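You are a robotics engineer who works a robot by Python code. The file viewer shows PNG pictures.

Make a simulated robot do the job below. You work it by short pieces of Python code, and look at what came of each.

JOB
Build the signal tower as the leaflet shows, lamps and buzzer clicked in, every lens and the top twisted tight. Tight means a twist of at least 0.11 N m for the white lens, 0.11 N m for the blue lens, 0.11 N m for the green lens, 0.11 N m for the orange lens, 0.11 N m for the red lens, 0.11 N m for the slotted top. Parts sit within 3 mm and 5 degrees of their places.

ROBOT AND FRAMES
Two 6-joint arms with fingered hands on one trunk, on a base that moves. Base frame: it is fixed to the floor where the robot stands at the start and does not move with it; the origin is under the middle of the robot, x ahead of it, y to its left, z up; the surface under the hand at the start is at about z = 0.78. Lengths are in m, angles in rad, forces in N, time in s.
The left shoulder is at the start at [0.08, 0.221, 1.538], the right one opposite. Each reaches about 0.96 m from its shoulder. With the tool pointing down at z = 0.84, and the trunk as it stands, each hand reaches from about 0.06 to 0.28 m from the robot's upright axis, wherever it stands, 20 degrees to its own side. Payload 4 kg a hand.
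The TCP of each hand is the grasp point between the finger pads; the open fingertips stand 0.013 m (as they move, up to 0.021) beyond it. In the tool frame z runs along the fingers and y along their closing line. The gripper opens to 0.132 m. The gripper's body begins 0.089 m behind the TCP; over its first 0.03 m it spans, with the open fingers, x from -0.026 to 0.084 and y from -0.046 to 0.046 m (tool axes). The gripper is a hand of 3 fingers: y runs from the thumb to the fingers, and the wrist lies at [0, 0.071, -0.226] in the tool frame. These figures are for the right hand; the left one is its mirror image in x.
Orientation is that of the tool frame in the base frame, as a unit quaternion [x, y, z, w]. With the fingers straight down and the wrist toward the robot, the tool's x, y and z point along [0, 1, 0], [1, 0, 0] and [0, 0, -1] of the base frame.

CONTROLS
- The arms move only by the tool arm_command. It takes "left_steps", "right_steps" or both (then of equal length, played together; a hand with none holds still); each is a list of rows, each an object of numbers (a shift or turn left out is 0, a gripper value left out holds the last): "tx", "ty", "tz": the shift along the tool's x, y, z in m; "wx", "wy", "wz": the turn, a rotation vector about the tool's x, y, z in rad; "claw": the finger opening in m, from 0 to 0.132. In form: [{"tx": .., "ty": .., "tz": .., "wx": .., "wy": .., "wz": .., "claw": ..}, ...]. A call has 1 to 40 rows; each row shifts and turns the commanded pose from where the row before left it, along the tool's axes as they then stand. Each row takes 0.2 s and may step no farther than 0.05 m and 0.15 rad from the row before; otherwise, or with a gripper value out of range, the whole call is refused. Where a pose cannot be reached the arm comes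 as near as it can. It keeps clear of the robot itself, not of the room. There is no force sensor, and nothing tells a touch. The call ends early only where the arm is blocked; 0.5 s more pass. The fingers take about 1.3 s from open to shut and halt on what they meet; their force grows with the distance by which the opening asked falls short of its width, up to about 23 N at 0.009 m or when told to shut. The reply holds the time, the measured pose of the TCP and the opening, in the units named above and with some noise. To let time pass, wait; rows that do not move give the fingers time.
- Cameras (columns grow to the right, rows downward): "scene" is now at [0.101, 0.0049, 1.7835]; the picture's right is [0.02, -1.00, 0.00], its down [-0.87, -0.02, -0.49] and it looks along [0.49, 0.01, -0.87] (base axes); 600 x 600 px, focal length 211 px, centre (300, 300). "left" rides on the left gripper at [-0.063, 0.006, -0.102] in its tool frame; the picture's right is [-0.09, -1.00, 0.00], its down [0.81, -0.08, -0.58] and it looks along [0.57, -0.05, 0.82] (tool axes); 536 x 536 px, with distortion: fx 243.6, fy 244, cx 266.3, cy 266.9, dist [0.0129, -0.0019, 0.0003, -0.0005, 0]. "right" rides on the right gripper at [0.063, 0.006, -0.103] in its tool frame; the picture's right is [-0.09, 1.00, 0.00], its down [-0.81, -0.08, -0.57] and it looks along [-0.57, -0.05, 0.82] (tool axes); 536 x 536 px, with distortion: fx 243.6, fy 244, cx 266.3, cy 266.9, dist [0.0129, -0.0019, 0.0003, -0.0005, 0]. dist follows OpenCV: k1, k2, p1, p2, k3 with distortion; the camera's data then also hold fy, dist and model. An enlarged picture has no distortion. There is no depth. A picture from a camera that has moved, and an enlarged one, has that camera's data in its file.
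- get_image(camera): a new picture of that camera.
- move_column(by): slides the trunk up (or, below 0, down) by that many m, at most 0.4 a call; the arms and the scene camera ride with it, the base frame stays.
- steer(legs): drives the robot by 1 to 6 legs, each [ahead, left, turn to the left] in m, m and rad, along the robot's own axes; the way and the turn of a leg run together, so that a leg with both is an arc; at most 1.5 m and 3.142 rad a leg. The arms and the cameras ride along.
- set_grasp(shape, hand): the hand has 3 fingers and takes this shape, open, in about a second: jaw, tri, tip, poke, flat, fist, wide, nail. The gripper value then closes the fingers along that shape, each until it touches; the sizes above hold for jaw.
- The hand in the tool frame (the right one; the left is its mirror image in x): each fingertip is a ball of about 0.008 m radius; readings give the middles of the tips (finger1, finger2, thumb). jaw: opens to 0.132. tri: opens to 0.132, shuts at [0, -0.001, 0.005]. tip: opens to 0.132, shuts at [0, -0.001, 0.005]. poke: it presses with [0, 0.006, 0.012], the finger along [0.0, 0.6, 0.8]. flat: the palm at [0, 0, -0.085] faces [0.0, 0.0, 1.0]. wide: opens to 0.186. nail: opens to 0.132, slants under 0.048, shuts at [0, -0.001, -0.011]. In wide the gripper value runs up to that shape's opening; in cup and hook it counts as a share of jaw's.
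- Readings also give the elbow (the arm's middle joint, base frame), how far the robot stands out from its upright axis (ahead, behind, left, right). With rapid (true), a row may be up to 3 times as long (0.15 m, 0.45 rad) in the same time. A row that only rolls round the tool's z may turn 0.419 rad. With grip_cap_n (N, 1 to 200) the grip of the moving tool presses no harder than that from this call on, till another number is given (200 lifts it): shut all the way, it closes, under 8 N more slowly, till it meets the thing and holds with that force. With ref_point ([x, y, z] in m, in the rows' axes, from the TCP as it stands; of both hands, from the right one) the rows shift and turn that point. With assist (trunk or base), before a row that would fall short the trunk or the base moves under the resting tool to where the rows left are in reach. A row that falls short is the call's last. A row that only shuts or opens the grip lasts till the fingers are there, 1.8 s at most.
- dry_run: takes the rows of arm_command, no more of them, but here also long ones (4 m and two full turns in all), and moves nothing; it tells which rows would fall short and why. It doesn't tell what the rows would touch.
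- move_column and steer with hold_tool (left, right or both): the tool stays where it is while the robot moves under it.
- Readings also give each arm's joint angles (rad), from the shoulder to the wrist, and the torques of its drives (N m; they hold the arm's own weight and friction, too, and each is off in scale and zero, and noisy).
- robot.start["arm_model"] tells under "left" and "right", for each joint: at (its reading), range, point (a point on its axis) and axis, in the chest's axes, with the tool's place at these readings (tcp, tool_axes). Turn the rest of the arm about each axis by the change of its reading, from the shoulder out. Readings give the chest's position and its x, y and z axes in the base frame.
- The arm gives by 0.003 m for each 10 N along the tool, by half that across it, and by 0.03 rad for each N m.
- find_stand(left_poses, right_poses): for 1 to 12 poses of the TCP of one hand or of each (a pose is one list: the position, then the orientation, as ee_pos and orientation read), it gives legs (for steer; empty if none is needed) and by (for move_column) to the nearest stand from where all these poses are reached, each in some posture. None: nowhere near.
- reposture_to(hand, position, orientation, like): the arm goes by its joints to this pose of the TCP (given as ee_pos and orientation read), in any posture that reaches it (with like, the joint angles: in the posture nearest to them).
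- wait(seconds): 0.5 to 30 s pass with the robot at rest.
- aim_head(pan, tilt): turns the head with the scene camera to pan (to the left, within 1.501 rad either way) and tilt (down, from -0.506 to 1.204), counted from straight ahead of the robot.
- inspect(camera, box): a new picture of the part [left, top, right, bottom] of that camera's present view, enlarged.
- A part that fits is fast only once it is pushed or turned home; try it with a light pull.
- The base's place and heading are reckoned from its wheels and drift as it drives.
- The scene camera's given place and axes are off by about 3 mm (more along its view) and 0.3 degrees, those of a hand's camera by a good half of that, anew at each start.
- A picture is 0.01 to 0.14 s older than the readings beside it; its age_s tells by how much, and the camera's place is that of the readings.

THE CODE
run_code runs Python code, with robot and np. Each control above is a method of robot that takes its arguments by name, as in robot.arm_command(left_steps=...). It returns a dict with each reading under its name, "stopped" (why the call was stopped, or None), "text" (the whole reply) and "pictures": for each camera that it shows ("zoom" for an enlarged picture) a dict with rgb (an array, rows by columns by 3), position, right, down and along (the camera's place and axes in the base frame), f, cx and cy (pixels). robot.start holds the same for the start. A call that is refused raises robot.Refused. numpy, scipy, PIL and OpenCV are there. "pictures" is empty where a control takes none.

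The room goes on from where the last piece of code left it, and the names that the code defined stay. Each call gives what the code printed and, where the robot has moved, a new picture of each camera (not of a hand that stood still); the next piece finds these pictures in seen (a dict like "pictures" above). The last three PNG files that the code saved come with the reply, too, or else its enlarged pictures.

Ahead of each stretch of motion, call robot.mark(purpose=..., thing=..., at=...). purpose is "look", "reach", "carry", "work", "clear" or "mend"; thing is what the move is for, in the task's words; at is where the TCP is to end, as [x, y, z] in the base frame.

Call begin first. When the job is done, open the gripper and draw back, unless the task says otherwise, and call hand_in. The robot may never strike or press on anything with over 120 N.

Request:
begin()

```text
The code runs in /workdir/runs/start0.
clock: 0.0
left_ee_pos: [0.2703, 0.7355, 1.0042]
left_orientation: [0.707, 0.708, -0.002, 0.0]
left_width: 0.1318
left_shape: jaw
left_fingertips: [[-0.0118, 0.0736, 0.0053], [0.0122, 0.0739, 0.0053], [-0.0007, -0.0749, 0.0044]]
left_joint angles: [1.105, 0.552, 0.0, 1.112, -0.661, -1.936, -1.262]
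left_joint torques: [0.54, 15.23, 1.66, 8.43, -0.34, 0.13, -0.05]
left_elbow: [0.1825, 0.4264, 1.2367]
right_ee_pos: [0.6093, -0.0002, 0.9861]
right_orientation: [0.707, 0.707, -0.001, 0.0]
right_width: 0.1319
right_shape: jaw
right_fingertips: [[0.012, 0.0744, 0.0051], [-0.0116, 0.0746, 0.0052], [-0.0002, -0.0756, 0.004]]
right_joint angles: [-0.351, 0.853, 0.0, 0.513, 0.248, -2.021, 0.382]
right_joint torques: [0.34, 21.57, -0.32, 5.69, 0.26, -0.46, -0.23]
right_elbow: [0.3723, -0.1128, 1.3217]
trunk travel left (down, up): [-0.79, 0.05]
robot x, y, heading: [-0.0002, 0.0002, 0.0]
stands out: [0.743, 0.29, 0.784, 0.31]
chest position: [0.0029, 0.0024, 1.5374]
chest axes: [[1.0, 0.0, -0.0027], [0.0, 1.0, -0.002], [0.0027, 0.002, 1.0]]
head pan, tilt: [0.019, 1.054]
at 0 s; pictures: scene, right, left
```

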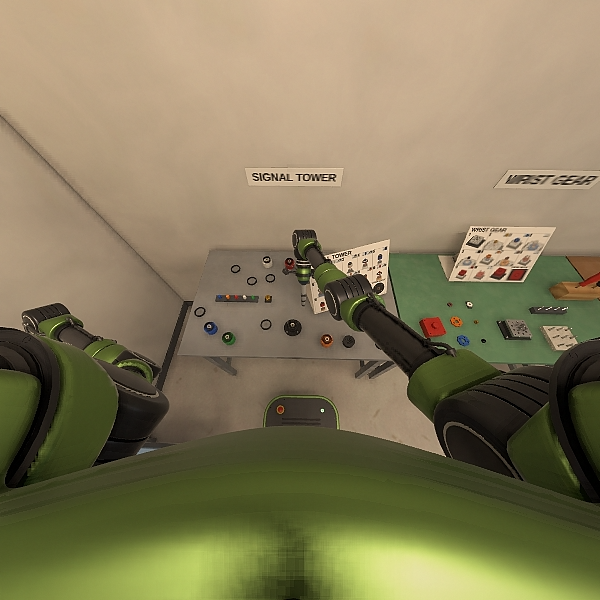

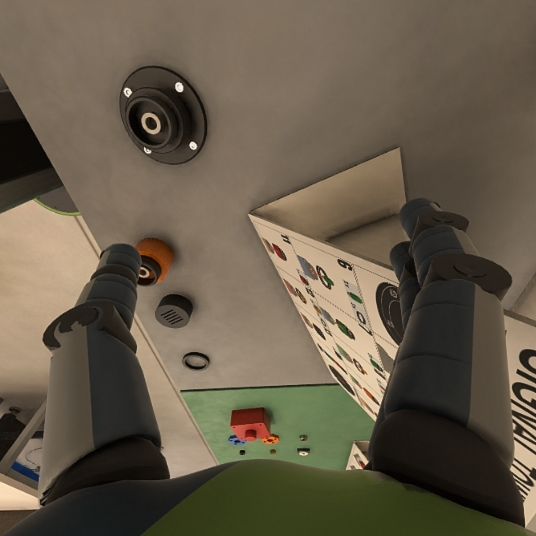

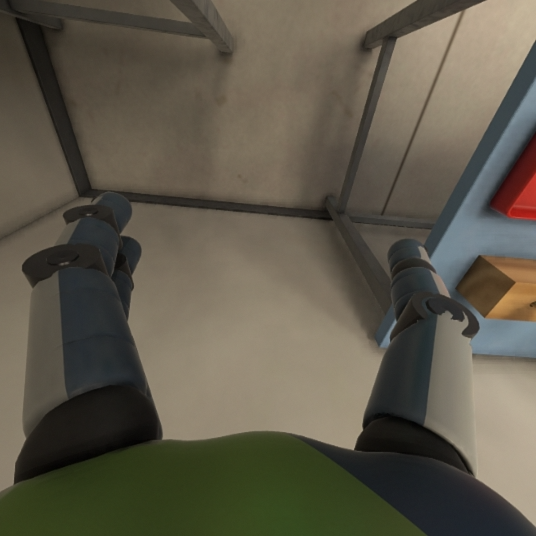

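```python
import numpy as np, json
from PIL import Image
print(robot.start.keys())
print(json.dumps(robot.start['arm_model'],default=str))
def save(p,name,scale=None):
    im=Image.fromarray(np.asarray(p['rgb']).astype(np.uint8))
    if scale: im=im.resize((int(im.width*scale),int(im.height*scale)),Image.LANCZOS)
    im.save(name)
r=robot.inspect(camera='scene',box=[180,230,400,370]); z=r['pictures']['zoom']; save(z,'a.png'); print({k:v for k,v in z.items() if k!='rgb'}, z['rgb'].shape)
r=robot.inspect(camera='scene',box=[300,230,400,330]); save(r['pictures']['zoom'],'b.png')
r=robot.inspect(camera='scene',box=[190,245,310,365]); save(r['pictures']['zoom'],'c.png')
```

```text
dict_keys(['stopped', 'text', 'clock', 'left_ee_pos', 'left_orientation', 'left_width', 'left_shape', 'left_fingertips', 'left_joint angles', 'left_joint torques', 'left_elbow', 'right_ee_pos', 'right_orientation', 'right_width', 'right_shape', 'right_fingertips', 'right_joint angles', 'right_joint torques', 'right_elbow', 'trunk travel left (down, up)', 'robot x, y, heading', 'stands out', 'chest position', 'chest axes', 'head pan, tilt', 'pictures', 'arm_model'])
{"left": {"at": [1.10479, 0.55187, 0.0, 1.1116, -0.66113, -1.93609, -1.26152], "range": [[-1.8675, 1.8675], [-1.15192, 2.16421], [0.0, 0.0], [0.03491, 2.56563], [-2.86234, 2.86234], [-2.00713, 2.00713], [-3.00197, 3.00197]], "point": [[0.0755, 0.2176, 0.1044], [0.0758, 0.2178, 0.0008], [0.1026, 0.2706, -0.0948], [0.1795, 0.4229, -0.298], [0.2301, 0.5234, -0.3253], [0.3341, 0.7302, -0.3031], [0.2893, 0.7304, -0.3569]], "axis": [[-0.0027, -0.002, 1.0], [0.8934, -0.4493, 0.0015], [0.0, 0.0, 0.0], [0.8934, -0.4493, 0.0015], [-0.4471, -0.8894, -0.0955], [0.7324, -0.3027, -0.6099], [0.6394, -0.0024, 0.7689]], "slides": [false, false, false, false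, false, false, false], "tcp": [0.2644, 0.7309, -0.529], "tool_axes": [[0.0001, 1.0, 0.003], [1.0, -0.0001, 0.0044], [0.0044, 0.003, -1.0]]}, "right": {"at": [-0.35046, 0.85382, 0.0, 0.51313, 0.24784, -2.02057, 0.3824], "range": [[-1.8675, 1.8675], [-1.15192, 2.16421], [0.0, 0.0], [0.03491, 2.56563], [-2.86234, 2.86234], [-2.00713, 2.00713], [-3.00197, 3.00197]], "point": [[0.0755, -0.2241, 0.1035], [0.0758, -0.2239, -0.0001], [0.1557, -0.1946, -0.0738], [0.3653, -0.1178, -0.2169], [0.4589, -0.0836, -0.2759], [0.6729, -0.0052, -0.3223], [0.6282, -0.0051, -0.3761]], "axis": [[0.0027, 0.002, -1.0], [0.3434, -0.9392, -0.0009], [0.0, 0.0, 0.0], [0.3434, -0.9392, -0.0009], [0.9203, 0.3367, -0.1993], [0.2869, -0.9271, -0.2413], [-0.6396, 0.0021, -0.7687]], "slides": [false, false, false, false, false, false, false], "tcp": [0.6032, -0.0046, -0.5482], "tool_axes": [[-0.0001, 1.0, 0.0028], [1.0, 0.0001, 0.0042], [0.0042, 0.0028, -1.0]]}}
{'position': array([0.101 , 0.0049, 1.7835]), 'right': array([ 0.02  , -0.9998,  0.0019]), 'down': array([-0.8705, -0.0183, -0.4919]), 'along': array([ 0.4918,  0.0081, -0.8706]), 'f': 575.2, 'cx': 327.3, 'cy': 300.0, 'age_s': 0.114} (600, 600, 3)
at 0 s; pictures: a.png, b.png, c.png
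```

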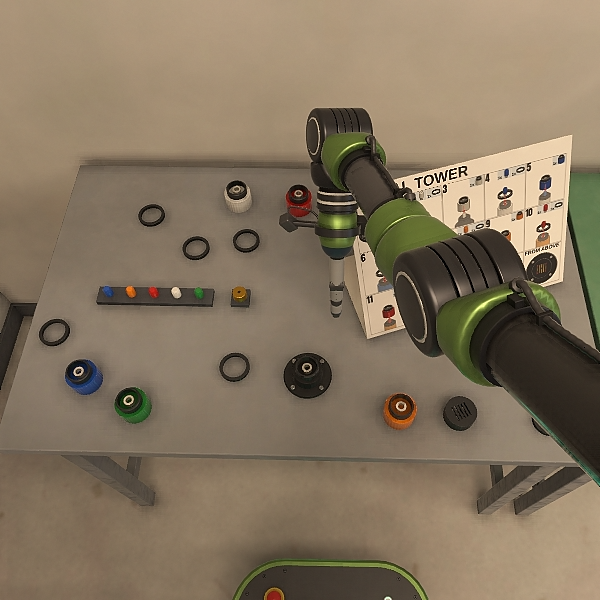

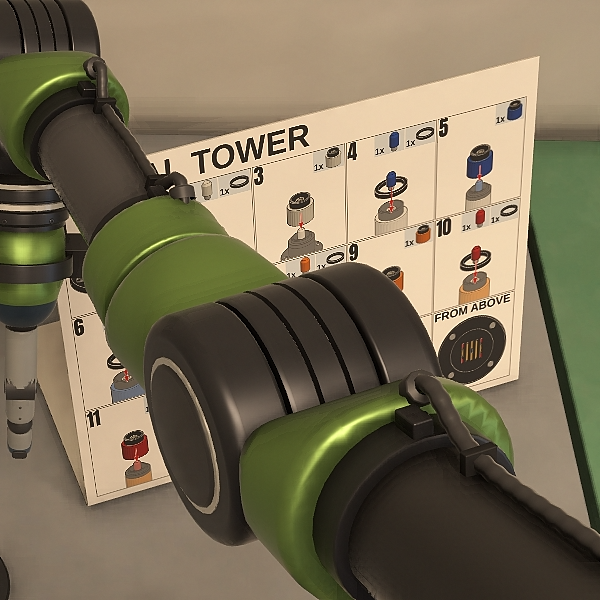

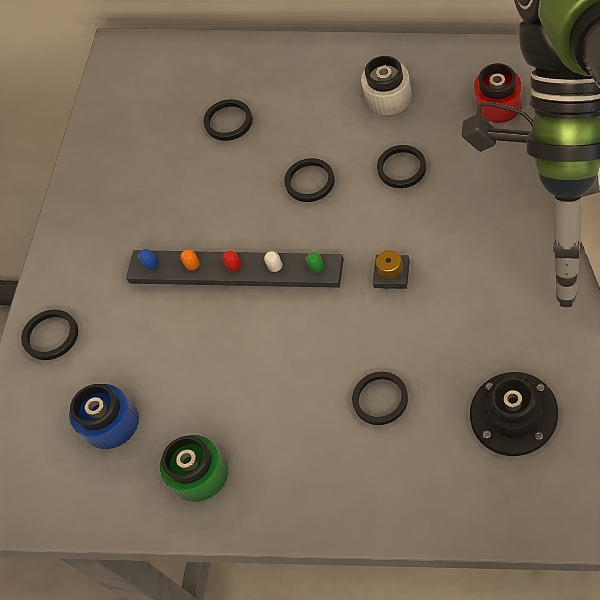

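```python
r=robot.inspect(camera='right',box=[235,200,435,430]); save(r['pictures']['zoom'],'a.png')
r=robot.inspect(camera='right',box=[105,55,225,175]); save(r['pictures']['zoom'],'b.png')
r=robot.inspect(camera='right',box=[105,225,255,385]); save(r['pictures']['zoom'],'c.png')
print({k:v for k,v in robot.start['pictures']['right'].items() if k!='rgb'})
print({k:v for k,v in robot.start['pictures']['scene'].items() if k!='rgb'})
```

```text
{'position': array([0.6144, 0.0638, 1.0883]), 'right': array([ 9.958e-01, -9.200e-02, -4.000e-04]), 'down': array([-0.075 , -0.8134,  0.5768]), 'along': array([-0.0533, -0.5744, -0.8169]), 'f': 243.6, 'cx': 266.3, 'cy': 266.9, 'fy': 244.0, 'dist': array([ 0.0129, -0.0019,  0.0003, -0.0005,  0.    ]), 'model': 'radial', 'age_s': 0.13}
{'position': array([0.101 , 0.0049, 1.7835]), 'right': array([ 0.02  , -0.9998,  0.0019]), 'down': array([-0.8705, -0.0183, -0.4919]), 'along': array([ 0.4918,  0.0081, -0.8706]), 'f': 210.9, 'cx': 300.0, 'cy': 300.0, 'age_s': 0.114}
at 0 s; pictures: a.png, b.png, c.png
```

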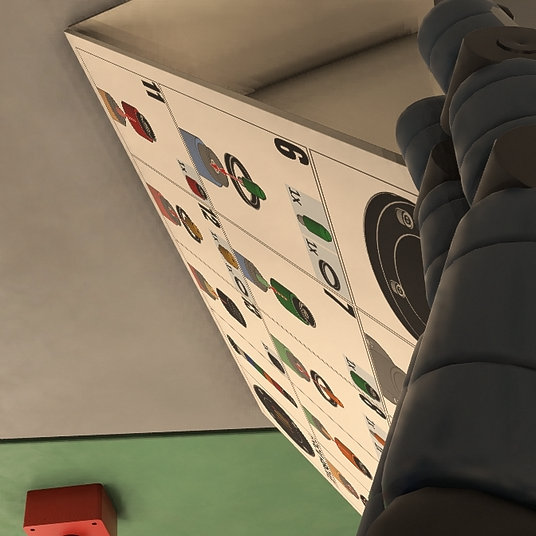

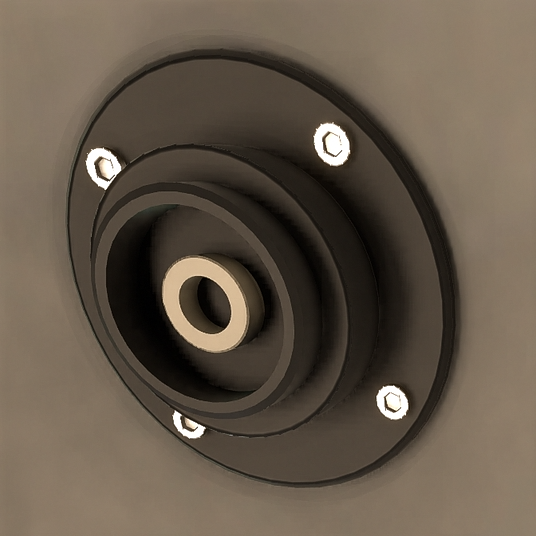

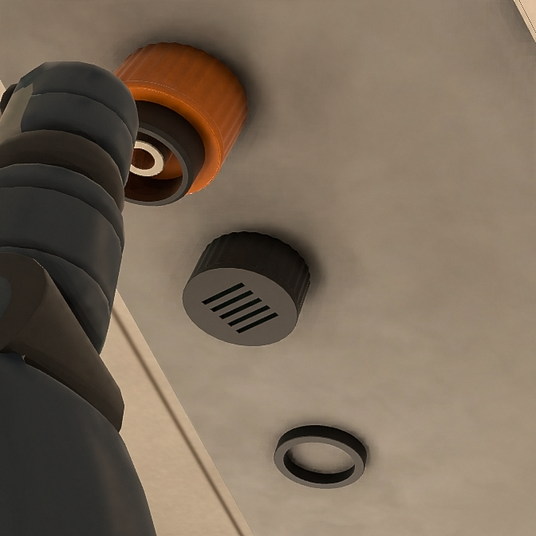

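```python
import cv2
from scipy.spatial.transform import Rotation as Rot
def ray(p,u,v):
    if 'dist' in p and p['dist'] is not None and np.any(np.asarray(p['dist'])!=0):
        K=np.array([[p['f'],0,p['cx']],[0,p.get('fy',p['f']),p['cy']],[0,0,1]])
        x,y=cv2.undistortPoints(np.array([[[u,v]]],float),K,np.asarray(p['dist'],float))[0,0]
    else:
        x=(u-p['cx'])/p['f']; y=(v-p['cy'])/p.get('fy',p['f'])
    d=np.array(p['along'])+x*np.array(p['right'])+y*np.array(p['down'])
    return np.array(p['position']),d/np.linalg.norm(d)
def onz(p,u,v,z):
    o,d=ray(p,u,v); return o+d*(z-o[2])/d[2]
def proj(p,X):
    X=np.atleast_2d(X)-np.array(p['position'])
    c=np.stack([X@np.array(p['right']),X@np.array(p['down']),X@np.array(p['along'])],1)
    K=np.array([[p['f'],0,p['cx']],[0,p.get('fy',p['f']),p['cy']],[0,0,1]])
    dist=np.asarray(p['dist'],float) if p.get('dist') is not None else np.zeros(5)
    return cv2.projectPoints(c,np.zeros(3),np.zeros(3),K,dist)[0][:,0]
def tri(rays):
    A=np.zeros((3,3));b=np.zeros(3)
    for o,d in rays:
        M=np.eye(3)-np.outer(d,d);A+=M;b+=M@o
    X=np.linalg.solve(A,b)
    return X,[float(np.linalg.norm((np.eye(3)-np.outer(d,d))@(X-o))) for o,d in rays]
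def insp(cam,box,name=None):
    z=robot.inspect(camera=cam,box=[float(b) for b in box])['pictures']['zoom']
    if name: save(z,name)
    return z
np.set_printoptions(precision=4,suppress=True,linewidth=160)
zc=insp('scene',[190,245,310,365])
for n,(u,v,h) in dict(base=(513,414,0.004),ringA=(380,398,.005),ringB=(49,334,.005),ringC=(228,120,.005),ringD=(309,179,.005),ringE=(401,166,.005),white=(384,72,.05),red=(497,79,.05),blue=(94,406,.05),green=(186,459,.05),lb=(147,256,.03),lo=(189,257,.03),lr=(231,258,.03),lw=(272,259,.03),lg=(314,260,.03),buz=(388,261,.025)).items():
    print(n,onz(zc,u,v,0.78+h))
zb=insp('scene',[268,303,318,353],'a.png')
zr=insp('right',[105,55,225,175])
zl=insp('scene',[212,272,277,322],'b.png')
zs=insp('scene',[300,310,400,370],'c.png')
```

```text
base [0.5031 0.0485 0.784 ]
ringA [0.5173 0.1847 0.785 ]
ringB [0.5826 0.5403 0.785 ]
ringC [0.868  0.3999 0.785 ]
ringD [0.7856 0.2928 0.785 ]
ringE [0.8059 0.1891 0.785 ]
white [0.9071 0.2125 0.83  ]
red [0.8995 0.0805 0.83  ]
blue [0.4845 0.4529 0.83  ]
green [0.4328 0.3536 0.83  ]
lb [0.6652 0.4457 0.81  ]
lo [0.6649 0.4005 0.81  ]
lr [0.6646 0.3554 0.81  ]
lw [0.6643 0.3114 0.81  ]
lg [0.664  0.2664 0.81  ]
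buz [0.6673 0.1882 0.805 ]
at 0 s; pictures: a.png, b.png, c.png
```

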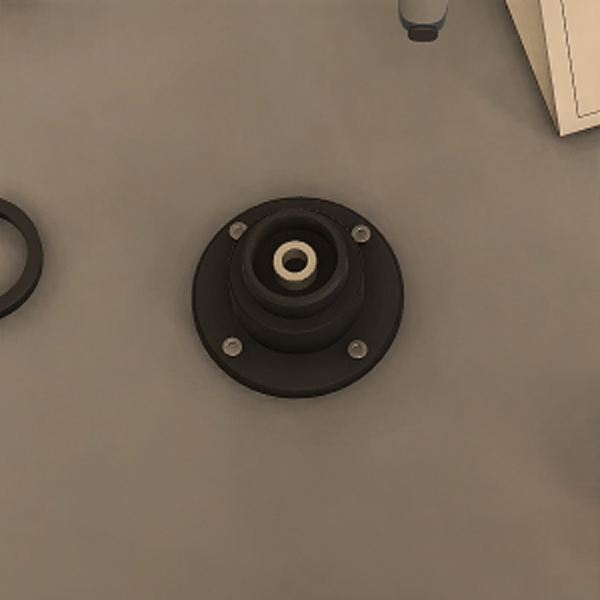

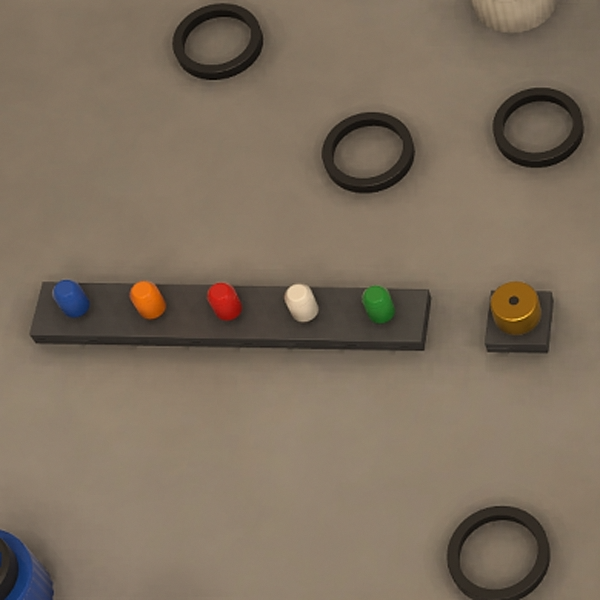

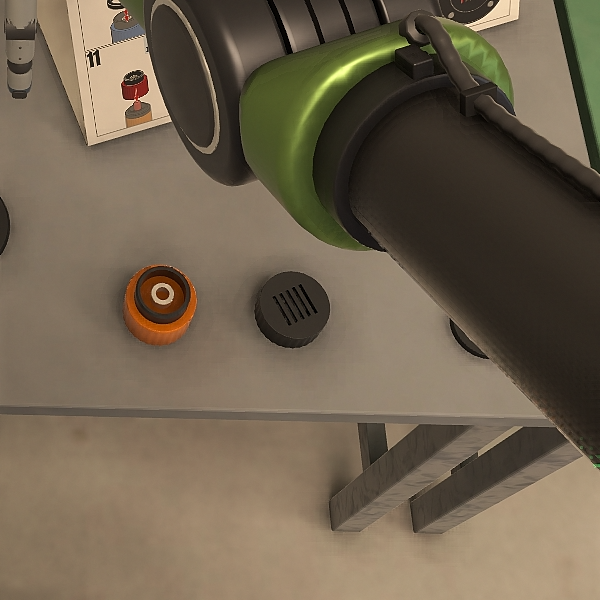

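```python
for n,a,b in [('sock',(295,261),(205,303)),('s1',(232,346),(103,168)),('s2',(238,230),(331,144)),('s3',(358,349),(189,423)),('s4',(361,234),(392,402))]:
    print(n,tri([ray(zb,*a),ray(zr,*b)]))
zr2=insp('right',[105,225,255,385])
print(tri([ray(zs,162,294),ray(zr2,143,159)]))
print(tri([ray(zs,295,305),ray(zr2,240,307)]))
print('ring',onz(zr2,320,461,0.785))
for k in ['left','right']:
    print(k,robot.start[k+'_joint angles'])
def Rq(q): return Rot.from_quat(q).as_matrix()
DOWN=np.array([[0,1,0],[1,0,0],[0,0,-1.]]).T
def Rz(a): return Rot.from_rotvec([0,0,a]).as_matrix()
qd=Rot.from_matrix(DOWN).as_quat().tolist()
print(robot.find_stand(left_poses=[[0.5,0.048,0.82]+qd,[0.665,0.31,0.80]+qd,[0.9,0.21,0.80]+qd])['text'])
print(robot.find_stand(right_poses=[[0.5,0.048,0.82]+qd,[0.665,0.31,0.80]+qd,[0.9,0.21,0.80]+qd])['text'])
```

```text
sock (array([0.5041, 0.0493, 0.8209]), [0.0018032801282467231, 0.001803280128246722])
s1 (array([0.4784, 0.0753, 0.7908]), [0.0016683114805585628, 0.0016683114805585478])
s2 (array([0.5302, 0.075 , 0.7916]), [0.0014376614751327927, 0.001437661475132811])
s3 (array([0.478 , 0.023 , 0.7901]), [0.0018011450126559313, 0.0018011450126559573])
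s4 (array([0.5298, 0.023 , 0.79  ]), [0.0017914539137071706, 0.0017914539137071283])
(array([ 0.4324, -0.1166,  0.8253]), [0.0015687696056018632, 0.00156876960560194])
(array([ 0.4316, -0.2246,  0.8047]), [0.002674214305150559, 0.0026742143051505943])
ring [ 0.4246 -0.3804  0.785 ]
left [1.105, 0.552, 0.0, 1.112, -0.661, -1.936, -1.262]
right [-0.351, 0.853, 0.0, 0.513, 0.248, -2.021, 0.382]
legs: None
by: None
legs: None
by: None
at 0 s; pictures: scene, 013_zoom.png
```

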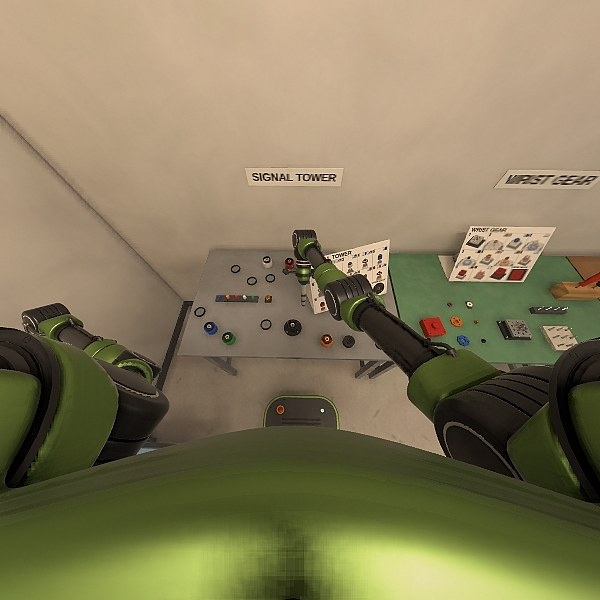

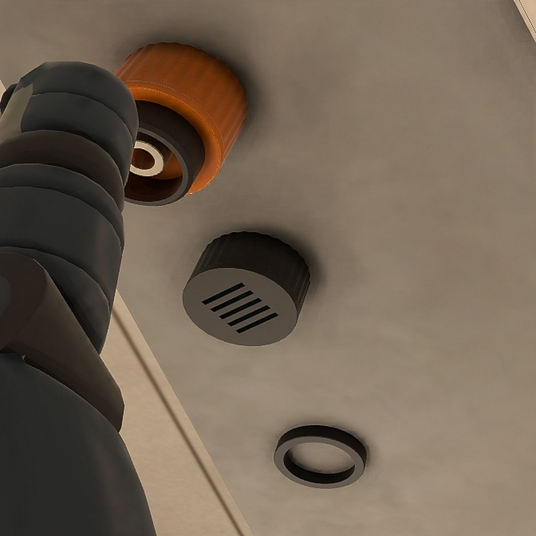

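```python
AM=robot.start['arm_model']
from scipy.optimize import least_squares
IDX=[0,1,3,4,5,6]
def _rot(ax,a):
    x,y,z=ax; K=np.array([[0,-z,y],[z,0,-x],[-y,x,0]]); return np.eye(3)+np.sin(a)*K+(1-np.cos(a))*K@K
MOD={}
for h in ['left','right']:
    m=AM[h]; ax=np.array(m['axis'],float)
    for i in IDX: ax[i]/=np.linalg.norm(ax[i])
    T=np.array(m['tool_axes']).T; U,S,V=np.linalg.svd(T)
    MOD[h]=dict(at=np.array(m['at']),rng=np.array(m['range']),pt=np.array(m['point']),ax=ax,tcp=np.array(m['tcp']),R=U@V)
def fk(h,q,full=False):
    m=MOD[h]; R=np.eye(3); t=np.zeros(3); pts=[];axs=[]
    for k,i in enumerate(IDX):
        pts.append(R@m['pt'][i]+t); axs.append(R@m['ax'][i])
        Ri=_rot(m['ax'][i],q[k]-m['at'][i]); ti=m['pt'][i]-Ri@m['pt'][i]
        t=R@ti+t; R=R@Ri
    p=R@m['tcp']+t; Ro=R@m['R']
    return (p,Ro,np.array(pts),np.array(axs)) if full else (p,Ro)
def ik(h,p,R,q0,iters=60):
    m=MOD[h]; lo=m['rng'][IDX,0]; hi=m['rng'][IDX,1]; q=np.clip(np.array(q0,float),lo,hi)
    for it in range(iters):
        pp,RR,pts,axs=fk(h,q,True)
        e=np.r_[p-pp,0.3*Rot.from_matrix(R@RR.T).as_rotvec()]
        if np.linalg.norm(e)<1e-4: break
        J=np.vstack([np.cross(axs,pp-pts).T,0.3*axs.T])
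        dq=J.T@np.linalg.solve(J@J.T+1e-4*np.eye(6),e)
        n=np.abs(dq).max()
        if n>0.4: dq*=0.4/n
        q=np.clip(q+dq,lo,hi)
    return q,np.linalg.norm(e)
def margin(h,q):
    m=MOD[h]; return float(min((q-m['rng'][IDX,0]).min(),(m['rng'][IDX,1]-q).min()))
rng=np.random.default_rng(0)
def allik(h,p,R,n=14):
    m=MOD[h]; out=[]
    for _ in range(n):
        q0=rng.uniform(m['rng'][IDX,0],m['rng'][IDX,1])
        q,e=ik(h,p,R,q0)
        if e<1e-3 and not any(np.abs(q-o).max()<0.05 for o in out): out.append(q)
    return out
chest=np.array([0.003,0.002,1.537])
for h in ['left','right']:
    print(h, fk(h,np.zeros(6),True))
import time
t=time.time()
for dz in [0,-0.15,-0.3,-0.45]:
  for yaw in range(-180,180,45):
    s=allik('left',np.array([0.504,0.049,0.83])-chest-[0,0,dz],Rz(np.radians(yaw))@DOWN,10)
    print(dz,yaw,[np.round(q,2).tolist() for q in s])
print(time.time()-t)
```

```text
left (array([ 0.1692,  0.2197, -0.9342]), array([[-0.0003,  0.7643,  0.6449],
       [ 1.    , -0.0011,  0.0018],
       [ 0.0021,  0.6449, -0.7643]]), array([[ 0.0755,  0.2176,  0.1044],
       [ 0.0758,  0.2178,  0.0008],
       [ 0.1147,  0.2185, -0.3741],
       [ 0.0771,  0.2187, -0.4836],
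       [ 0.0777,  0.2191, -0.7162],
       [ 0.0779,  0.2193, -0.7862]]), array([[-0.0027, -0.002 ,  1.    ],
       [ 0.    , -1.    , -0.002 ],
       [ 0.    , -1.    , -0.002 ],
       [-0.0027, -0.002 ,  1.    ],
       [ 0.0002, -1.    , -0.002 ],
       [-0.0027, -0.0021,  1.    ]]))
right (array([ 0.1692, -0.2221, -0.9351]), array([[-0.0001,  0.7642,  0.6449],
       [ 1.    , -0.0012,  0.0015],
       [ 0.0019,  0.6449, -0.7642]]), array([[ 0.0755, -0.2241,  0.1035],
       [ 0.0758, -0.2239, -0.0001],
       [ 0.1148, -0.2231, -0.375 ],
       [ 0.0771, -0.223 , -0.4845],
       [ 0.0777, -0.2225, -0.7171],
       [ 0.0779, -0.2224, -0.787 ]]), array([[ 0.0027,  0.002 , -1.    ],
       [ 0.0001, -1.    , -0.0019],
       [ 0.0001, -1.    , -0.0019],
       [ 0.0027,  0.002 , -1.    ],
       [ 0.    , -1.    , -0.0019],
       [ 0.0027,  0.0019, -1.    ]]))
0 -180 [[-0.45, 0.08, 1.27, 2.72, 0.75, 0.67], [-0.45, 0.08, 1.27, -0.42, -0.75, -2.47]]
0 -135 [[-0.54, 0.21, 1.11, 2.42, 1.22, 1.55], [-0.54, 0.21, 1.11, -0.72, -1.22, -1.59]]
0 -90 [[-0.52, 0.4, 0.83, -0.59, -1.61, -0.96], [-0.52, 0.4, 0.83, 2.55, 1.61, 2.18]]
0 -45 [[-0.44, 0.57, 0.53, -0.22, -1.77, -0.32]]
0 0 []
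0 45 [[-0.25, 0.4, 0.82, 0.59, -1.62, 0.94], [-0.25, 0.4, 0.82, -2.55, 1.62, -2.2]]
0 90 [[-0.23, 0.21, 1.1, 0.73, -1.23, 1.58], [-0.23, 0.21, 1.1, -2.41, 1.23, -1.56]]
0 135 [[-0.31, 0.08, 1.27, -2.7, 0.76, -0.7], [-0.31, 0.08, 1.27, 0.44, -0.76, 2.44]]
-0.15 -180 [[-0.45, 0.04, 1.76, -0.31, -1.17, -2.66], [-0.45, 0.04, 1.76, 2.83, 1.17, 0.48]]
-0.15 -135 [[-0.53, 0.15, 1.63, -0.67, -1.57, -1.89], [-0.53, 0.15, 1.63, 2.47, 1.57, 1.25]]
-0.15 -90 []
-0.15 -45 []
-0.15 0 []
-0.15 45 []
-0.15 90 [[-0.23, 0.15, 1.62, 0.68, -1.58, 1.88], [-0.23, 0.15, 1.62, -2.46, 1.58, -1.26]]
-0.15 135 [[-0.31, 0.04, 1.76, -2.82, 1.18, -0.5], [-0.31, 0.04, 1.76, 0.32, -1.18, 2.64]]
-0.3 -180 [[-0.45, 0.17, 2.06, 2.86, 1.59, 0.35], [-0.45, 0.17, 2.06, -0.28, -1.59, -2.79]]
-0.3 -135 [[-0.53, 0.27, 1.93, 2.43, 1.9, 0.98], [-0.53, 0.27, 1.93, -0.71, -1.9, -2.16]]
-0.3 -90 []
-0.3 -45 []
-0.3 0 []
-0.3 45 []
-0.3 90 [[-0.23, 0.27, 1.92, 0.73, -1.9, 2.15], [-0.23, 0.27, 1.92, -2.42, 1.9, -0.99]]
-0.3 135 [[-0.31, 0.17, 2.06, 0.3, -1.59, 2.78], [-0.31, 0.17, 2.06, -2.84, 1.59, -0.37]]
-0.45 -180 [[-0.45, 0.46, 2.2, 2.83, 2.0, 0.22], [-0.45, 0.46, 2.2, -0.31, -2.0, -2.92]]
-0.45 -135 []
-0.45 -90 []
-0.45 -45 []
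-0.45 0 []
-0.45 45 []
-0.45 90 []
-0.45 135 [[-0.31, 0.46, 2.19, 0.33, -2.0, 2.91], [-0.31, 0.46, 2.19, -2.81, 2.0, -0.23]]
5.713441610336304
at 0 s; pictures: none, as the robot has not moved
```

```python
def yawR(deg): return Rz(np.radians(deg))@DOWN
def feas(h,P,base,dz,sgn,mm=0.06):
    # returns feasible yaws in branch q6<0 ; sgn=-1: q7<0
    c=np.array([base[0]+0.003,base[1]+0.002,1.537+dz]); out=[]
    sh=c+MOD[h]['pt'][1]; a=np.degrees(np.arctan2(P[1]-sh[1],P[0]-sh[0]))
    s=1 if h=='left' else -1
    q=np.array([s*np.radians(a),0.3,1.5,0.3*sgn,-1.2,2.4*sgn])
    q0=q.copy()
    for rel in range(170,20,-10):
        yaw=a+sgn*rel
        qq,e=ik(h,np.array(P)-c,yawR(yaw),q,30)
        if e<1e-3 and margin(h,qq)>mm and qq[2]>0.3: out.append(int(round(yaw))); q=qq
        else: q=q0.copy()
    return (min(out),max(out)) if out else None
T=dict(tow0=(0.504,0.049,0.83),tow2=(0.504,0.049,0.95),tow5=(0.504,0.049,1.08),white=(0.907,0.21,0.80),red=(0.9,0.08,0.8),rC=(0.868,0.4,0.79),lampw=(0.665,0.31,0.81),green=(0.433,0.354,0.8),rB=(0.583,0.54,0.79))
for base in [(0.15,0.0),(0.2,0.0)]:
  print('base',base)
  for n,P in T.items():
    print(n,[ (dz,feas('left',P,base,dz,-1)) for dz in [0.05,-0.05,-0.15,-0.25]])
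```

```text
base (0.15, 0.0)
tow0 [(0.05, (-202, -62)), (-0.05, (-202, -102)), (-0.15, (-202, -122)), (-0.25, (-192, -142))]
tow2 [(0.05, (-202, -102)), (-0.05, (-202, -122)), (-0.15, (-192, -152)), (-0.25, None)]
tow5 [(0.05, (-202, -132)), (-0.05, (-192, -152)), (-0.15, None), (-0.25, None)]
white [(0.05, None), (-0.05, None), (-0.15, (-171, -151)), (-0.25, (-171, -101))]
red [(0.05, None), (-0.05, None), (-0.15, (-182, -172)), (-0.25, (-182, -122))]
rC [(0.05, None), (-0.05, None), (-0.15, (-154, -124)), (-0.25, (-154, -84))]
lampw [(0.05, (-158, -78)), (-0.05, (-158, -18)), (-0.15, (-158, -68)), (-0.25, (-148, -88))]
green [(0.05, (-137, 3)), (-0.05, (-137, -27)), (-0.15, (-137, -57)), (-0.25, (-137, -77))]
rB [(0.05, (-128, -88)), (-0.05, (-128, 12)), (-0.15, (-128, -28)), (-0.25, (-118, -48))]
base (0.2, 0.0)
tow0 [(0.05, (-207, -67)), (-0.05, (-207, -107)), (-0.15, (-207, -127)), (-0.25, (-207, -147))]
tow2 [(0.05, (-207, -107)), (-0.05, (-207, -137)), (-0.15, (-207, -157)), (-0.25, None)]
tow5 [(0.05, (-207, -137)), (-0.05, (-167, -157)), (-0.15, None), (-0.25, None)]
white [(0.05, None), (-0.05, None), (-0.15, (-171, -101)), (-0.25, (-171, -61))]
red [(0.05, None), (-0.05, None), (-0.15, (-183, -123)), (-0.25, (-183, -83))]
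rC [(0.05, None), (-0.05, None), (-0.15, (-153, -83)), (-0.25, (-153, -33))]
lampw [(0.05, (-157, -17)), (-0.05, (-157, -37)), (-0.15, (-157, -67)), (-0.25, (-147, -87))]
green [(0.05, (-129, 11)), (-0.05, (-129, -19)), (-0.15, (-129, -49)), (-0.25, (-109, -69))]
rB [(0.05, (-124, -54)), (-0.05, (-124, 16)), (-0.15, (-124, -24)), (-0.25, (-114, -54))]
at 0 s; pictures: none, as the robot has not moved
```

```python
g=robot.get_image(camera='right'); print(g.keys()); print(g['text'])
CAMP={'right':np.array([0.063,0.006,-0.103]),'left':np.array([-0.063,0.006,-0.102])}
CAMR={'right':np.array([[-0.09,1,0],[-0.81,-0.08,-0.57],[-0.57,-0.05,0.82]]).T,'left':np.array([[-0.09,-1,0],[0.81,-0.08,-0.58],[0.57,-0.05,0.82]]).T}
def Ry(a): return Rot.from_rotvec([0,a,0]).as_matrix()
def Rx(a): return Rot.from_rotvec([a,0,0]).as_matrix()
c=np.array([0.173,0.002,1.537-0.1])
for yaw in [130,145,160,175]:
  for tilt in [20,35]:
    R=yawR(yaw)@Ry(np.radians(-tilt))
    d=np.array([np.sin(np.radians(yaw)),-np.cos(np.radians(yaw)),0])
    for dist in [0.17]:
      P=np.array([0.504,0.049,0.93])-dist*d
      q,e=ik('right',P-c,R,[0,0.1,1.7,0.3,-1.2,2.4])
      s=allik('right',P-c,R,10)
      C=P+R@CAMP['right']; v=(R@CAMR['right']).T@(np.array([0.504,0.049,0.88])-C)
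      print(yaw,tilt,P,R[:,2],[np.round(x,2).tolist() for x in s],'px',267+244*v[:2]/v[2])
```

```text
dict_keys(['stopped', 'text', 'taken', 'pictures'])
taken
130 20 [ 0.3738 -0.0603  0.93  ] [ 0.262   0.2198 -0.9397] [[-1.45, -0.58, 2.38, 2.36, 1.99, 2.19], [-1.45, -0.58, 2.38, -0.78, -1.99, -0.95]] px [277.5905 307.9971]
130 35 [ 0.3738 -0.0603  0.93  ] [ 0.4394  0.3687 -0.8192] [[-1.73, -0.69, 2.35, -0.87, -1.95, -0.53], [-1.72, -0.69, 2.35, 2.27, 1.95, 2.61]] px [274.8985 269.8255]
145 20 [ 0.4065 -0.0903  0.93  ] [ 0.1962  0.2802 -0.9397] [[-1.1, -0.73, 2.44, -0.74, -1.51, -1.33], [-1.1, -0.73, 2.44, 2.4, 1.51, 1.81]] px [277.5905 307.9971]
145 35 [ 0.4065 -0.0903  0.93  ] [ 0.329   0.4698 -0.8192] [[-1.21, -0.9, 2.41, -0.87, -1.27, -0.92], [-1.21, -0.9, 2.41, 2.27, 1.26, 2.22]] px [274.8985 269.8255]
160 20 [ 0.4459 -0.1107  0.93  ] [ 0.117   0.3214 -0.9397] [[-0.54, -0.74, 2.44, -0.4, -1.04, -2.04], [-0.54, -0.73, 2.44, 2.74, 1.04, 1.1]] px [277.5905 307.9971]
160 35 [ 0.4459 -0.1107  0.93  ] [ 0.1962  0.539  -0.8192] [[-0.15, -0.84, 2.39, 0.12, -0.67, -2.47]] px [274.8985 269.8255]
175 20 [ 0.4892 -0.1204  0.93  ] [ 0.0298  0.3407 -0.9397] [[-0.18, -0.59, 2.38, 0.09, -1.03, -2.76]] px [277.5905 307.9971]
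175 35 [ 0.4892 -0.1204  0.93  ] [ 0.05    0.5714 -0.8192] [[0.14, -0.61, 2.31, -2.55, 1.01, 0.04]] px [274.8985 269.8255]
at 0 s; pictures: none, as the robot has not moved
```

```python
from scipy.spatial.transform import Slerp
S=dict(robot.start)
def meas(h,s=None):
    s=s or S
    return np.array(s[h+'_ee_pos'],float),Rq(s[h+'_orientation'])
def qnow(h): return np.array(S[h+'_joint angles'],float)[IDX]
def chestT(): 
    A=np.array(S['chest axes'],float).T; U,_,V=np.linalg.svd(A)
    return np.array(S['chest position'],float),U@V
CMD={h:meas(h) for h in ['left','right']}
LOG=[]
def upd(r):
    global S
    for k,v in r.items():
        if k not in('pictures',): S[k]=v
    LOG.append(r)
    if r.get('stopped'): print('STOPPED:',r['stopped'])
    return r
def rv(Ra,Rb): return Rot.from_matrix(Ra.T@Rb).as_rotvec()
def mkrows(start,poses,claws=None):
    rows=[];p,R=start
    for i,(p2,R2) in enumerate(poses):
        t=R.T@(p2-p); w=rv(R,R2)
        row=dict(tx=float(t[0]),ty=float(t[1]),tz=float(t[2]),wx=float(w[0]),wy=float(w[1]),wz=float(w[2]))
        if claws is not None and claws[i] is not None: row['claw']=float(claws[i])
        rows.append(row); p,R=p2,R2
    return rows
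def resample(dense,vl=0.042,va=0.135,ein=3,eout=4,vend=0.2):
    # dense list of (p,R) -> poses per row, with eased start and end
    ds=[max(np.linalg.norm(b[0]-a[0])/vl,np.linalg.norm(rv(a[1],b[1]))/va)+1e-9 for a,b in zip(dense[:-1],dense[1:])]
    s=np.r_[0,np.cumsum(ds)]; L=s[-1]
    for n in range(1,200):
        k=np.arange(n)
        v=np.minimum(1,np.minimum((k+1)/(ein+0.0),vend+(1-vend)*(n-1-k)/float(eout)))
        if v.sum()>=L: break
    u=np.cumsum(v)/v.sum()*L; u=np.clip(u,0,L)
    P=np.array([d[0] for d in dense]); sl=Slerp(s,Rot.from_matrix(np.array([d[1] for d in dense])))
    return [(np.array([np.interp(x,s,P[:,j]) for j in range(3)]),sl(x).as_matrix()) for x in u]
def chk(h,poses,q=None,verbose=False,dz=0):
    c,A=chestT(); c=c+[0,0,dz]; q=qnow(h) if q is None else q; worst=9;emax=0;dq=0;zel=9
    for i,(p,R) in enumerate(poses):
        q2,e=ik(h,A.T@(p-c),A.T@R,q); dq=max(dq,np.abs(q2-q).max()); q=q2
        worst=min(worst,margin(h,q)); emax=max(emax,e)
        el=c+A@fk(h,q,True)[2][2]; zel=min(zel,el[2])
        if verbose: print(i,p,q,round(e,4),'elbow',el)
    print(f'chk {h}: n={len(poses)} margin {worst:.3f} err {emax:.4f} maxdq {dq:.2f} elbow z {zel:.3f} qend',np.round(q,2))
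    return q
c,A=chestT()
Rp=yawR(172)@Ry(np.radians(-22)); Pp=np.array([0.335,-0.165,1.04])
qg,e=ik('right',A.T@(Pp-c),A.T@Rp,[-0.2,-0.5,2.3,0.1,-1.05,-2.76]); print(qg,e)
q0=qnow('right')
dense=[]
for t in np.linspace(0,1,81):
    p,R=fk('right',q0+(qg-q0)*t); dense.append((c+A@p,A@R))
off=CMD['right'][0]-dense[0][0]; print('model offset',off,rv(dense[0][1],CMD['right'][1]))
dense=[(p+off*(1-t),R) for (p,R),t in zip(dense,np.linspace(0,1,81))]
poses=resample(dense)
chk('right',poses,verbose=True)
rows=mkrows(CMD['right'],poses)
print(robot.dry_run(right_steps=rows)['text'])
```

```text
[ 0.0989 -0.554   2.3828  0.2963 -1.1028 -2.993 ] 3.049361686278055e-06
model offset [ 0.0054  0.0029 -0.001 ] [ 0.0016 -0.0022  0.001 ]
0 [0.611  0.001  0.9816] [-0.3468  0.8955  0.4156  0.2431 -1.9501  0.3248] 0.0 elbow [ 0.3763 -0.1139  1.3328]
1 [0.6138 0.0034 0.9734] [-0.3355  0.8474  0.4892  0.246  -1.9402  0.2432] 0.0001 elbow [ 0.3678 -0.1206  1.3178]
2 [0.6167 0.0063 0.9632] [-0.3185  0.7835  0.5822  0.2492 -1.9165  0.118 ] 0.0 elbow [ 0.3556 -0.1301  1.2987]
3 [0.618  0.0086 0.9553] [-0.3015  0.7222  0.6695  0.252  -1.8895 -0.0085] 0.0001 elbow [ 0.3426 -0.1394  1.2813]
4 [0.6173 0.01   0.9496] [-0.2844  0.6636  0.7512  0.2544 -1.8595 -0.1361] 0.0001 elbow [ 0.3291 -0.1483  1.2655]
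5 [0.6147 0.0105 0.9458] [-0.2672  0.606   0.8306  0.2567 -1.8281 -0.2645] 0.0 elbow [ 0.3148 -0.1568  1.2509]
6 [0.6101 0.0101 0.9438] [-0.25    0.549   0.9085  0.2588 -1.7958 -0.3934] 0.0 elbow [ 0.2997 -0.165   1.2375]
7 [0.6035 0.0087 0.9432] [-0.2327  0.4924  0.9854  0.2608 -1.7629 -0.5227] 0.0 elbow [ 0.2838 -0.1729  1.225 ]
8 [0.5949 0.0064 0.9439] [-0.2155  0.4362  1.0616  0.2628 -1.7294 -0.6524] 0.0 elbow [ 0.2671 -0.1802  1.2137]
9 [0.5844 0.003  0.9455] [-0.1981  0.3801  1.1373  0.2647 -1.6955 -0.7824] 0.0 elbow [ 0.2497 -0.1871  1.2034]
10 [ 0.5721 -0.0013  0.9479] [-0.1808  0.3243  1.2125  0.2666 -1.6613 -0.9127] 0.0 elbow [ 0.2316 -0.1935  1.1942]
11 [ 0.5582 -0.0065  0.9507] [-0.1634  0.2686  1.2873  0.2684 -1.6269 -1.0431] 0.0 elbow [ 0.213  -0.1993  1.1861]
12 [ 0.543  -0.0125  0.9539] [-0.146   0.213   1.3619  0.2702 -1.5923 -1.1737] 0.0 elbow [ 0.1938 -0.2045  1.179 ]
13 [ 0.5267 -0.0194  0.9573] [-0.1286  0.1574  1.4363  0.272  -1.5575 -1.3044] 0.0 elbow [ 0.1742 -0.2091  1.1731]
14 [ 0.5095 -0.0271  0.9608] [-0.1111  0.102   1.5105  0.2738 -1.5227 -1.435 ] 0.0 elbow [ 0.1542 -0.2131  1.1684]
15 [ 0.4919 -0.0354  0.9643] [-0.0937  0.0467  1.5844  0.2755 -1.4877 -1.5657] 0.0 elbow [ 0.1339 -0.2163  1.1647]
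16 [ 0.474  -0.0445  0.9679] [-0.0763 -0.0086  1.6582  0.2772 -1.4527 -1.6963] 0.0 elbow [ 0.1134 -0.2188  1.1622]
17 [ 0.4562 -0.0542  0.9716] [-0.0588 -0.0637  1.7317  0.2789 -1.4176 -1.8268] 0.0 elbow [ 0.0927 -0.2207  1.1609]
18 [ 0.4388 -0.0645  0.9756] [-0.0414 -0.1187  1.805   0.2807 -1.3826 -1.9572] 0.0 elbow [ 0.072  -0.2218  1.1607]
19 [ 0.4221 -0.0753  0.9799] [-0.0239 -0.1736  1.8781  0.2824 -1.3475 -2.0874] 0.0 elbow [ 0.0513 -0.2221  1.1616]
20 [ 0.4062 -0.0867  0.9849] [-0.0065 -0.2283  1.9509  0.2842 -1.3124 -2.2175] 0.0 elbow [ 0.0308 -0.2218  1.1637]
21 [ 0.3913 -0.0986  0.9906] [ 0.011  -0.283   2.0236  0.286  -1.2773 -2.3473] 0.0 elbow [ 0.0105 -0.2207  1.1669]
22 [ 0.3775 -0.1111  0.9974] [ 0.0285 -0.3375  2.0959  0.2878 -1.2423 -2.4769] 0.0 elbow [-0.0096 -0.219   1.1711]
23 [ 0.365  -0.124   1.0055] [ 0.046  -0.3918  2.1681  0.2897 -1.2073 -2.6063] 0.0 elbow [-0.0293 -0.2165  1.1765]
24 [ 0.3538 -0.1373  1.0151] [ 0.0635 -0.446   2.2399  0.2917 -1.1724 -2.7354] 0.0 elbow [-0.0486 -0.2134  1.1828]
25 [ 0.3457 -0.1482  1.0241] [ 0.0776 -0.4893  2.2973  0.2933 -1.1446 -2.8384] 0.0 elbow [-0.0636 -0.2104  1.1887]
26 [ 0.3401 -0.1566  1.0317] [ 0.0882 -0.5216  2.3401  0.2947 -1.1237 -2.9157] 0.0 elbow [-0.0746 -0.2079  1.1935]
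27 [ 0.3367 -0.1622  1.0372] [ 0.0952 -0.5432  2.3686  0.2956 -1.1098 -2.9671] 0.0 elbow [-0.0819 -0.2062  1.1969]
28 [ 0.335 -0.165  1.04 ] [ 0.0986 -0.5539  2.3829  0.2958 -1.103  -2.9925] 0.0001 elbow [-0.0854 -0.2053  1.1986]
chk right: n=29 margin 0.009 err 0.0001 maxdq 0.13 elbow z 1.161 qend [ 0.1  -0.55  2.38  0.3  -1.1  -2.99]
every row is in reach
right fingertips at the last pose, as now bent (base frame): [[0.258, -0.166, 1.031], [0.261, -0.144, 1.04], [0.407, -0.176, 1.037]]
at 0 s; pictures: scene
```

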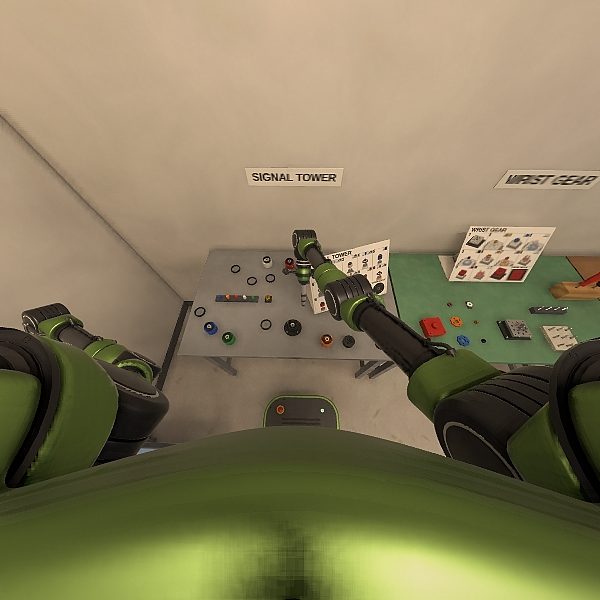

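```python
zb2=insp('scene',[300,230,400,330]); zr3=insp('right',[235,200,435,430])
B0=tri([ray(zb2,88,505),ray(zr3,65,31)]); print(B0)
# left edge = intersection of two planes
o1,d1=ray(zb2,88,505);_,d2=ray(zb2,60,315); n1=np.cross(d1,d2)
o2,e1=ray(zr3,65,31);_,e2=ray(zr3,400,160); n2=np.cross(e1,e2)
ed=np.cross(n1,n2); ed/=ed[2]; print('edge dir',ed)
B1=onz(zb2,518,380,0.783); print(B1)
o,d=ray(zb2,539,57); print(tri([(o,d),(B1,ed/np.linalg.norm(ed))]))
Rp=yawR(163)@Ry(np.radians(-22)); Pp=np.array([0.325,-0.155,1.04])
qg,e=ik('right',A.T@(Pp-c),A.T@Rp,[-0.2,-0.5,2.3,0.1,-1.05,-2.76]); print(qg,e)
def sm(t): t=np.clip(t,0,1); return t*t*(3-2*t)
dense=[]
for t in np.linspace(0,1,81):
    w=np.array([t,1-(1-t)**1.35,1-(1-t)**1.55,t,t,t**1.5])
    p,R=fk('right',q0+(qg-q0)*w); dense.append((c+A@p,A@R))
dense=[(p+off*(1-t),R) for (p,R),t in zip(dense,np.linspace(0,1,81))]
poses=resample(dense)
chk('right',poses)
for p,R in poses[:16]: print(p,'f',p+R@[0,0.08,0],'t',p+R@[0,-0.08,0])
```

```text
(array([ 0.5796, -0.0626,  0.7862]), [0.0019453517770132763, 0.0019453517770132063])
edge dir [0.5377 0.1907 1.    ]
[ 0.7188 -0.4642  0.783 ]
(array([ 0.8604, -0.4134,  1.0458]), [0.000680525421511313, 0.000680525421511355])
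[-0.0416 -0.6228  2.416   0.0674 -1.0148 -2.6739] 7.363431949639373e-05
chk right: n=28 margin 0.057 err 0.0001 maxdq 0.18 elbow z 1.161 qend [-0.04 -0.62  2.42  0.07 -1.02 -2.67]
[ 0.6129 -0.003   0.9771] f [ 0.6928 -0.0032  0.9804] t [ 0.5329 -0.0028  0.9738]
[ 0.6179 -0.0074  0.9624] f [ 0.6974 -0.007   0.972 ] t [ 0.5385 -0.0077  0.9528]
[ 0.6212 -0.0125  0.9478] f [ 0.699  -0.0099  0.9663] t [ 0.5434 -0.0151  0.9294]
[ 0.6201 -0.0168  0.9403] f [ 0.6953 -0.011   0.967 ] t [ 0.545  -0.0227  0.9136]
[ 0.6154 -0.0206  0.9384] f [ 0.6869 -0.0109  0.9729] t [ 0.5439 -0.0302  0.9039]
[ 0.6075 -0.0239  0.9408] f [ 0.6743 -0.01    0.9825] t [ 0.5406 -0.0377  0.8991]
[ 0.5968 -0.0268  0.9465] f [ 0.6579 -0.0086  0.9947] t [ 0.5356 -0.045   0.8982]
[ 0.5837 -0.0295  0.9545] f [ 0.6382 -0.0067  1.0084] t [ 0.5292 -0.0523  0.9005]
[ 0.5686 -0.032   0.964 ] f [ 0.6156 -0.0048  1.0227] t [ 0.5217 -0.0593  0.9052]
[ 0.5519 -0.0345  0.9743] f [ 0.5906 -0.0028  1.0367] t [ 0.5132 -0.0662  0.9118]
[ 0.5339 -0.0371  0.9849] f [ 0.5637 -0.0012  1.0499] t [ 0.5041 -0.073   0.9199]
[ 0.5151 -0.0398  0.9952] f [ 0.5356 -0.      1.0616] t [ 0.4946 -0.0796  0.9289]
[ 0.4957 -0.0429  1.005 ] f [0.5067 0.0004 1.0714] t [ 0.4848 -0.0861  0.9386]
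[ 0.4762 -0.0464  1.0139] f [ 0.4775 -0.0002  1.0792] t [ 0.475  -0.0926  0.9487]
[ 0.4569 -0.0505  1.0218] f [ 0.4486 -0.0019  1.0848] t [ 0.4652 -0.0991  0.9588]
[ 0.4381 -0.0553  1.0285] f [ 0.4204 -0.0049  1.0881] t [ 0.4558 -0.1056  0.9689]
at 0 s; pictures: 020_zoom.png, 021_zoom.png
```

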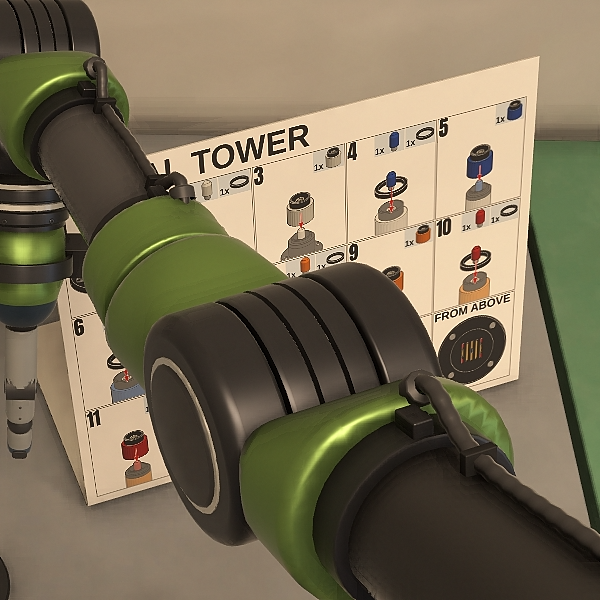

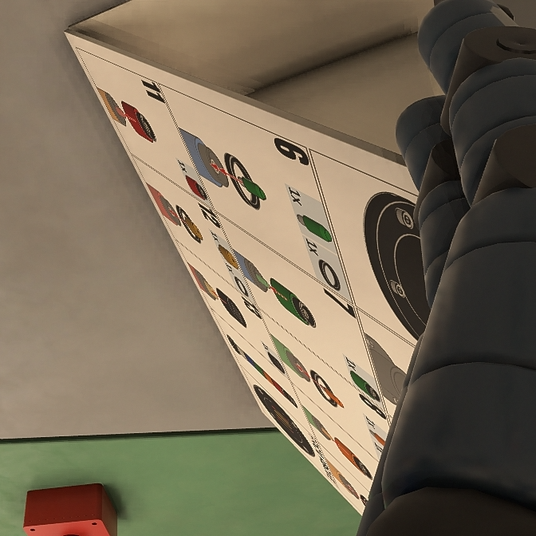

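```python
def bez(pts,t):
    pts=[np.array(p,float) for p in pts]
    while len(pts)>1: pts=[a*(1-t)+b*t for a,b in zip(pts[:-1],pts[1:])]
    return pts[0]
P0=CMD['right'][0]
d2=[]
for (p,R),t in zip(dense,np.linspace(0,1,81)):
    d2.append((bez([P0,P0+[-0.10,0.012,-0.03],[0.40,-0.04,0.99],Pp],t),R))
d2[0]=CMD['right']
poses=resample(d2)
chk('right',poses)
def edgeclear(p,R):
    pts=[p+R@np.array(v) for v in [(0.012,0.075,0.005),(-0.012,0.075,0.005),(0.012,0.075,-0.04),(0,-0.075,0.004),(0.084,0.04,-0.1),(0.084,-0.04,-0.1)]]
    e=ed/np.linalg.norm(ed)
    return min(np.linalg.norm(np.cross(x-B0[0],e)) for x in pts)
print(edgeclear(*CMD['right']),[round(edgeclear(p,R),3) for p,R in poses])
rows=mkrows(CMD['right'],poses)
print(robot.dry_run(right_steps=rows)['text'])
```

```text
chk right: n=28 margin 0.000 err 0.0259 maxdq 0.28 elbow z 1.161 qend [-0.04 -0.62  2.42  0.07 -1.01 -2.67]
0.01306393455489183 [np.float64(0.015), np.float64(0.024), np.float64(0.041), np.float64(0.059), np.float64(0.077), np.float64(0.096), np.float64(0.115), np.float64(0.134), np.float64(0.154), np.float64(0.173), np.float64(0.191), np.float64(0.195), np.float64(0.199), np.float64(0.204), np.float64(0.21), np.float64(0.217), np.float64(0.224), np.float64(0.232), np.float64(0.241), np.float64(0.25), np.float64(0.259), np.float64(0.269), np.float64(0.279), np.float64(0.289), np.float64(0.297), np.float64(0.303), np.float64(0.307), np.float64(0.309)]
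right hand would fall short: row 1, 2, 3, 4, 5, 6, 7, 8, 9, 10, 11, 12, 13, 14, 15, 16, 17, 18, 20, 23, 24, 25, 26 (row 1: joint 5 at its end (1 is at the shoulder); short by 0.006 m and 0.035 rad; another posture of the arm reaches the last pose; with assist the robot looks for a place from which the rows are in reach)
right fingertips at the last pose, as now bent (base frame): [[0.249, -0.144, 1.032], [0.255, -0.123, 1.041], [0.394, -0.177, 1.037]]
at 0 s; pictures: scene
```

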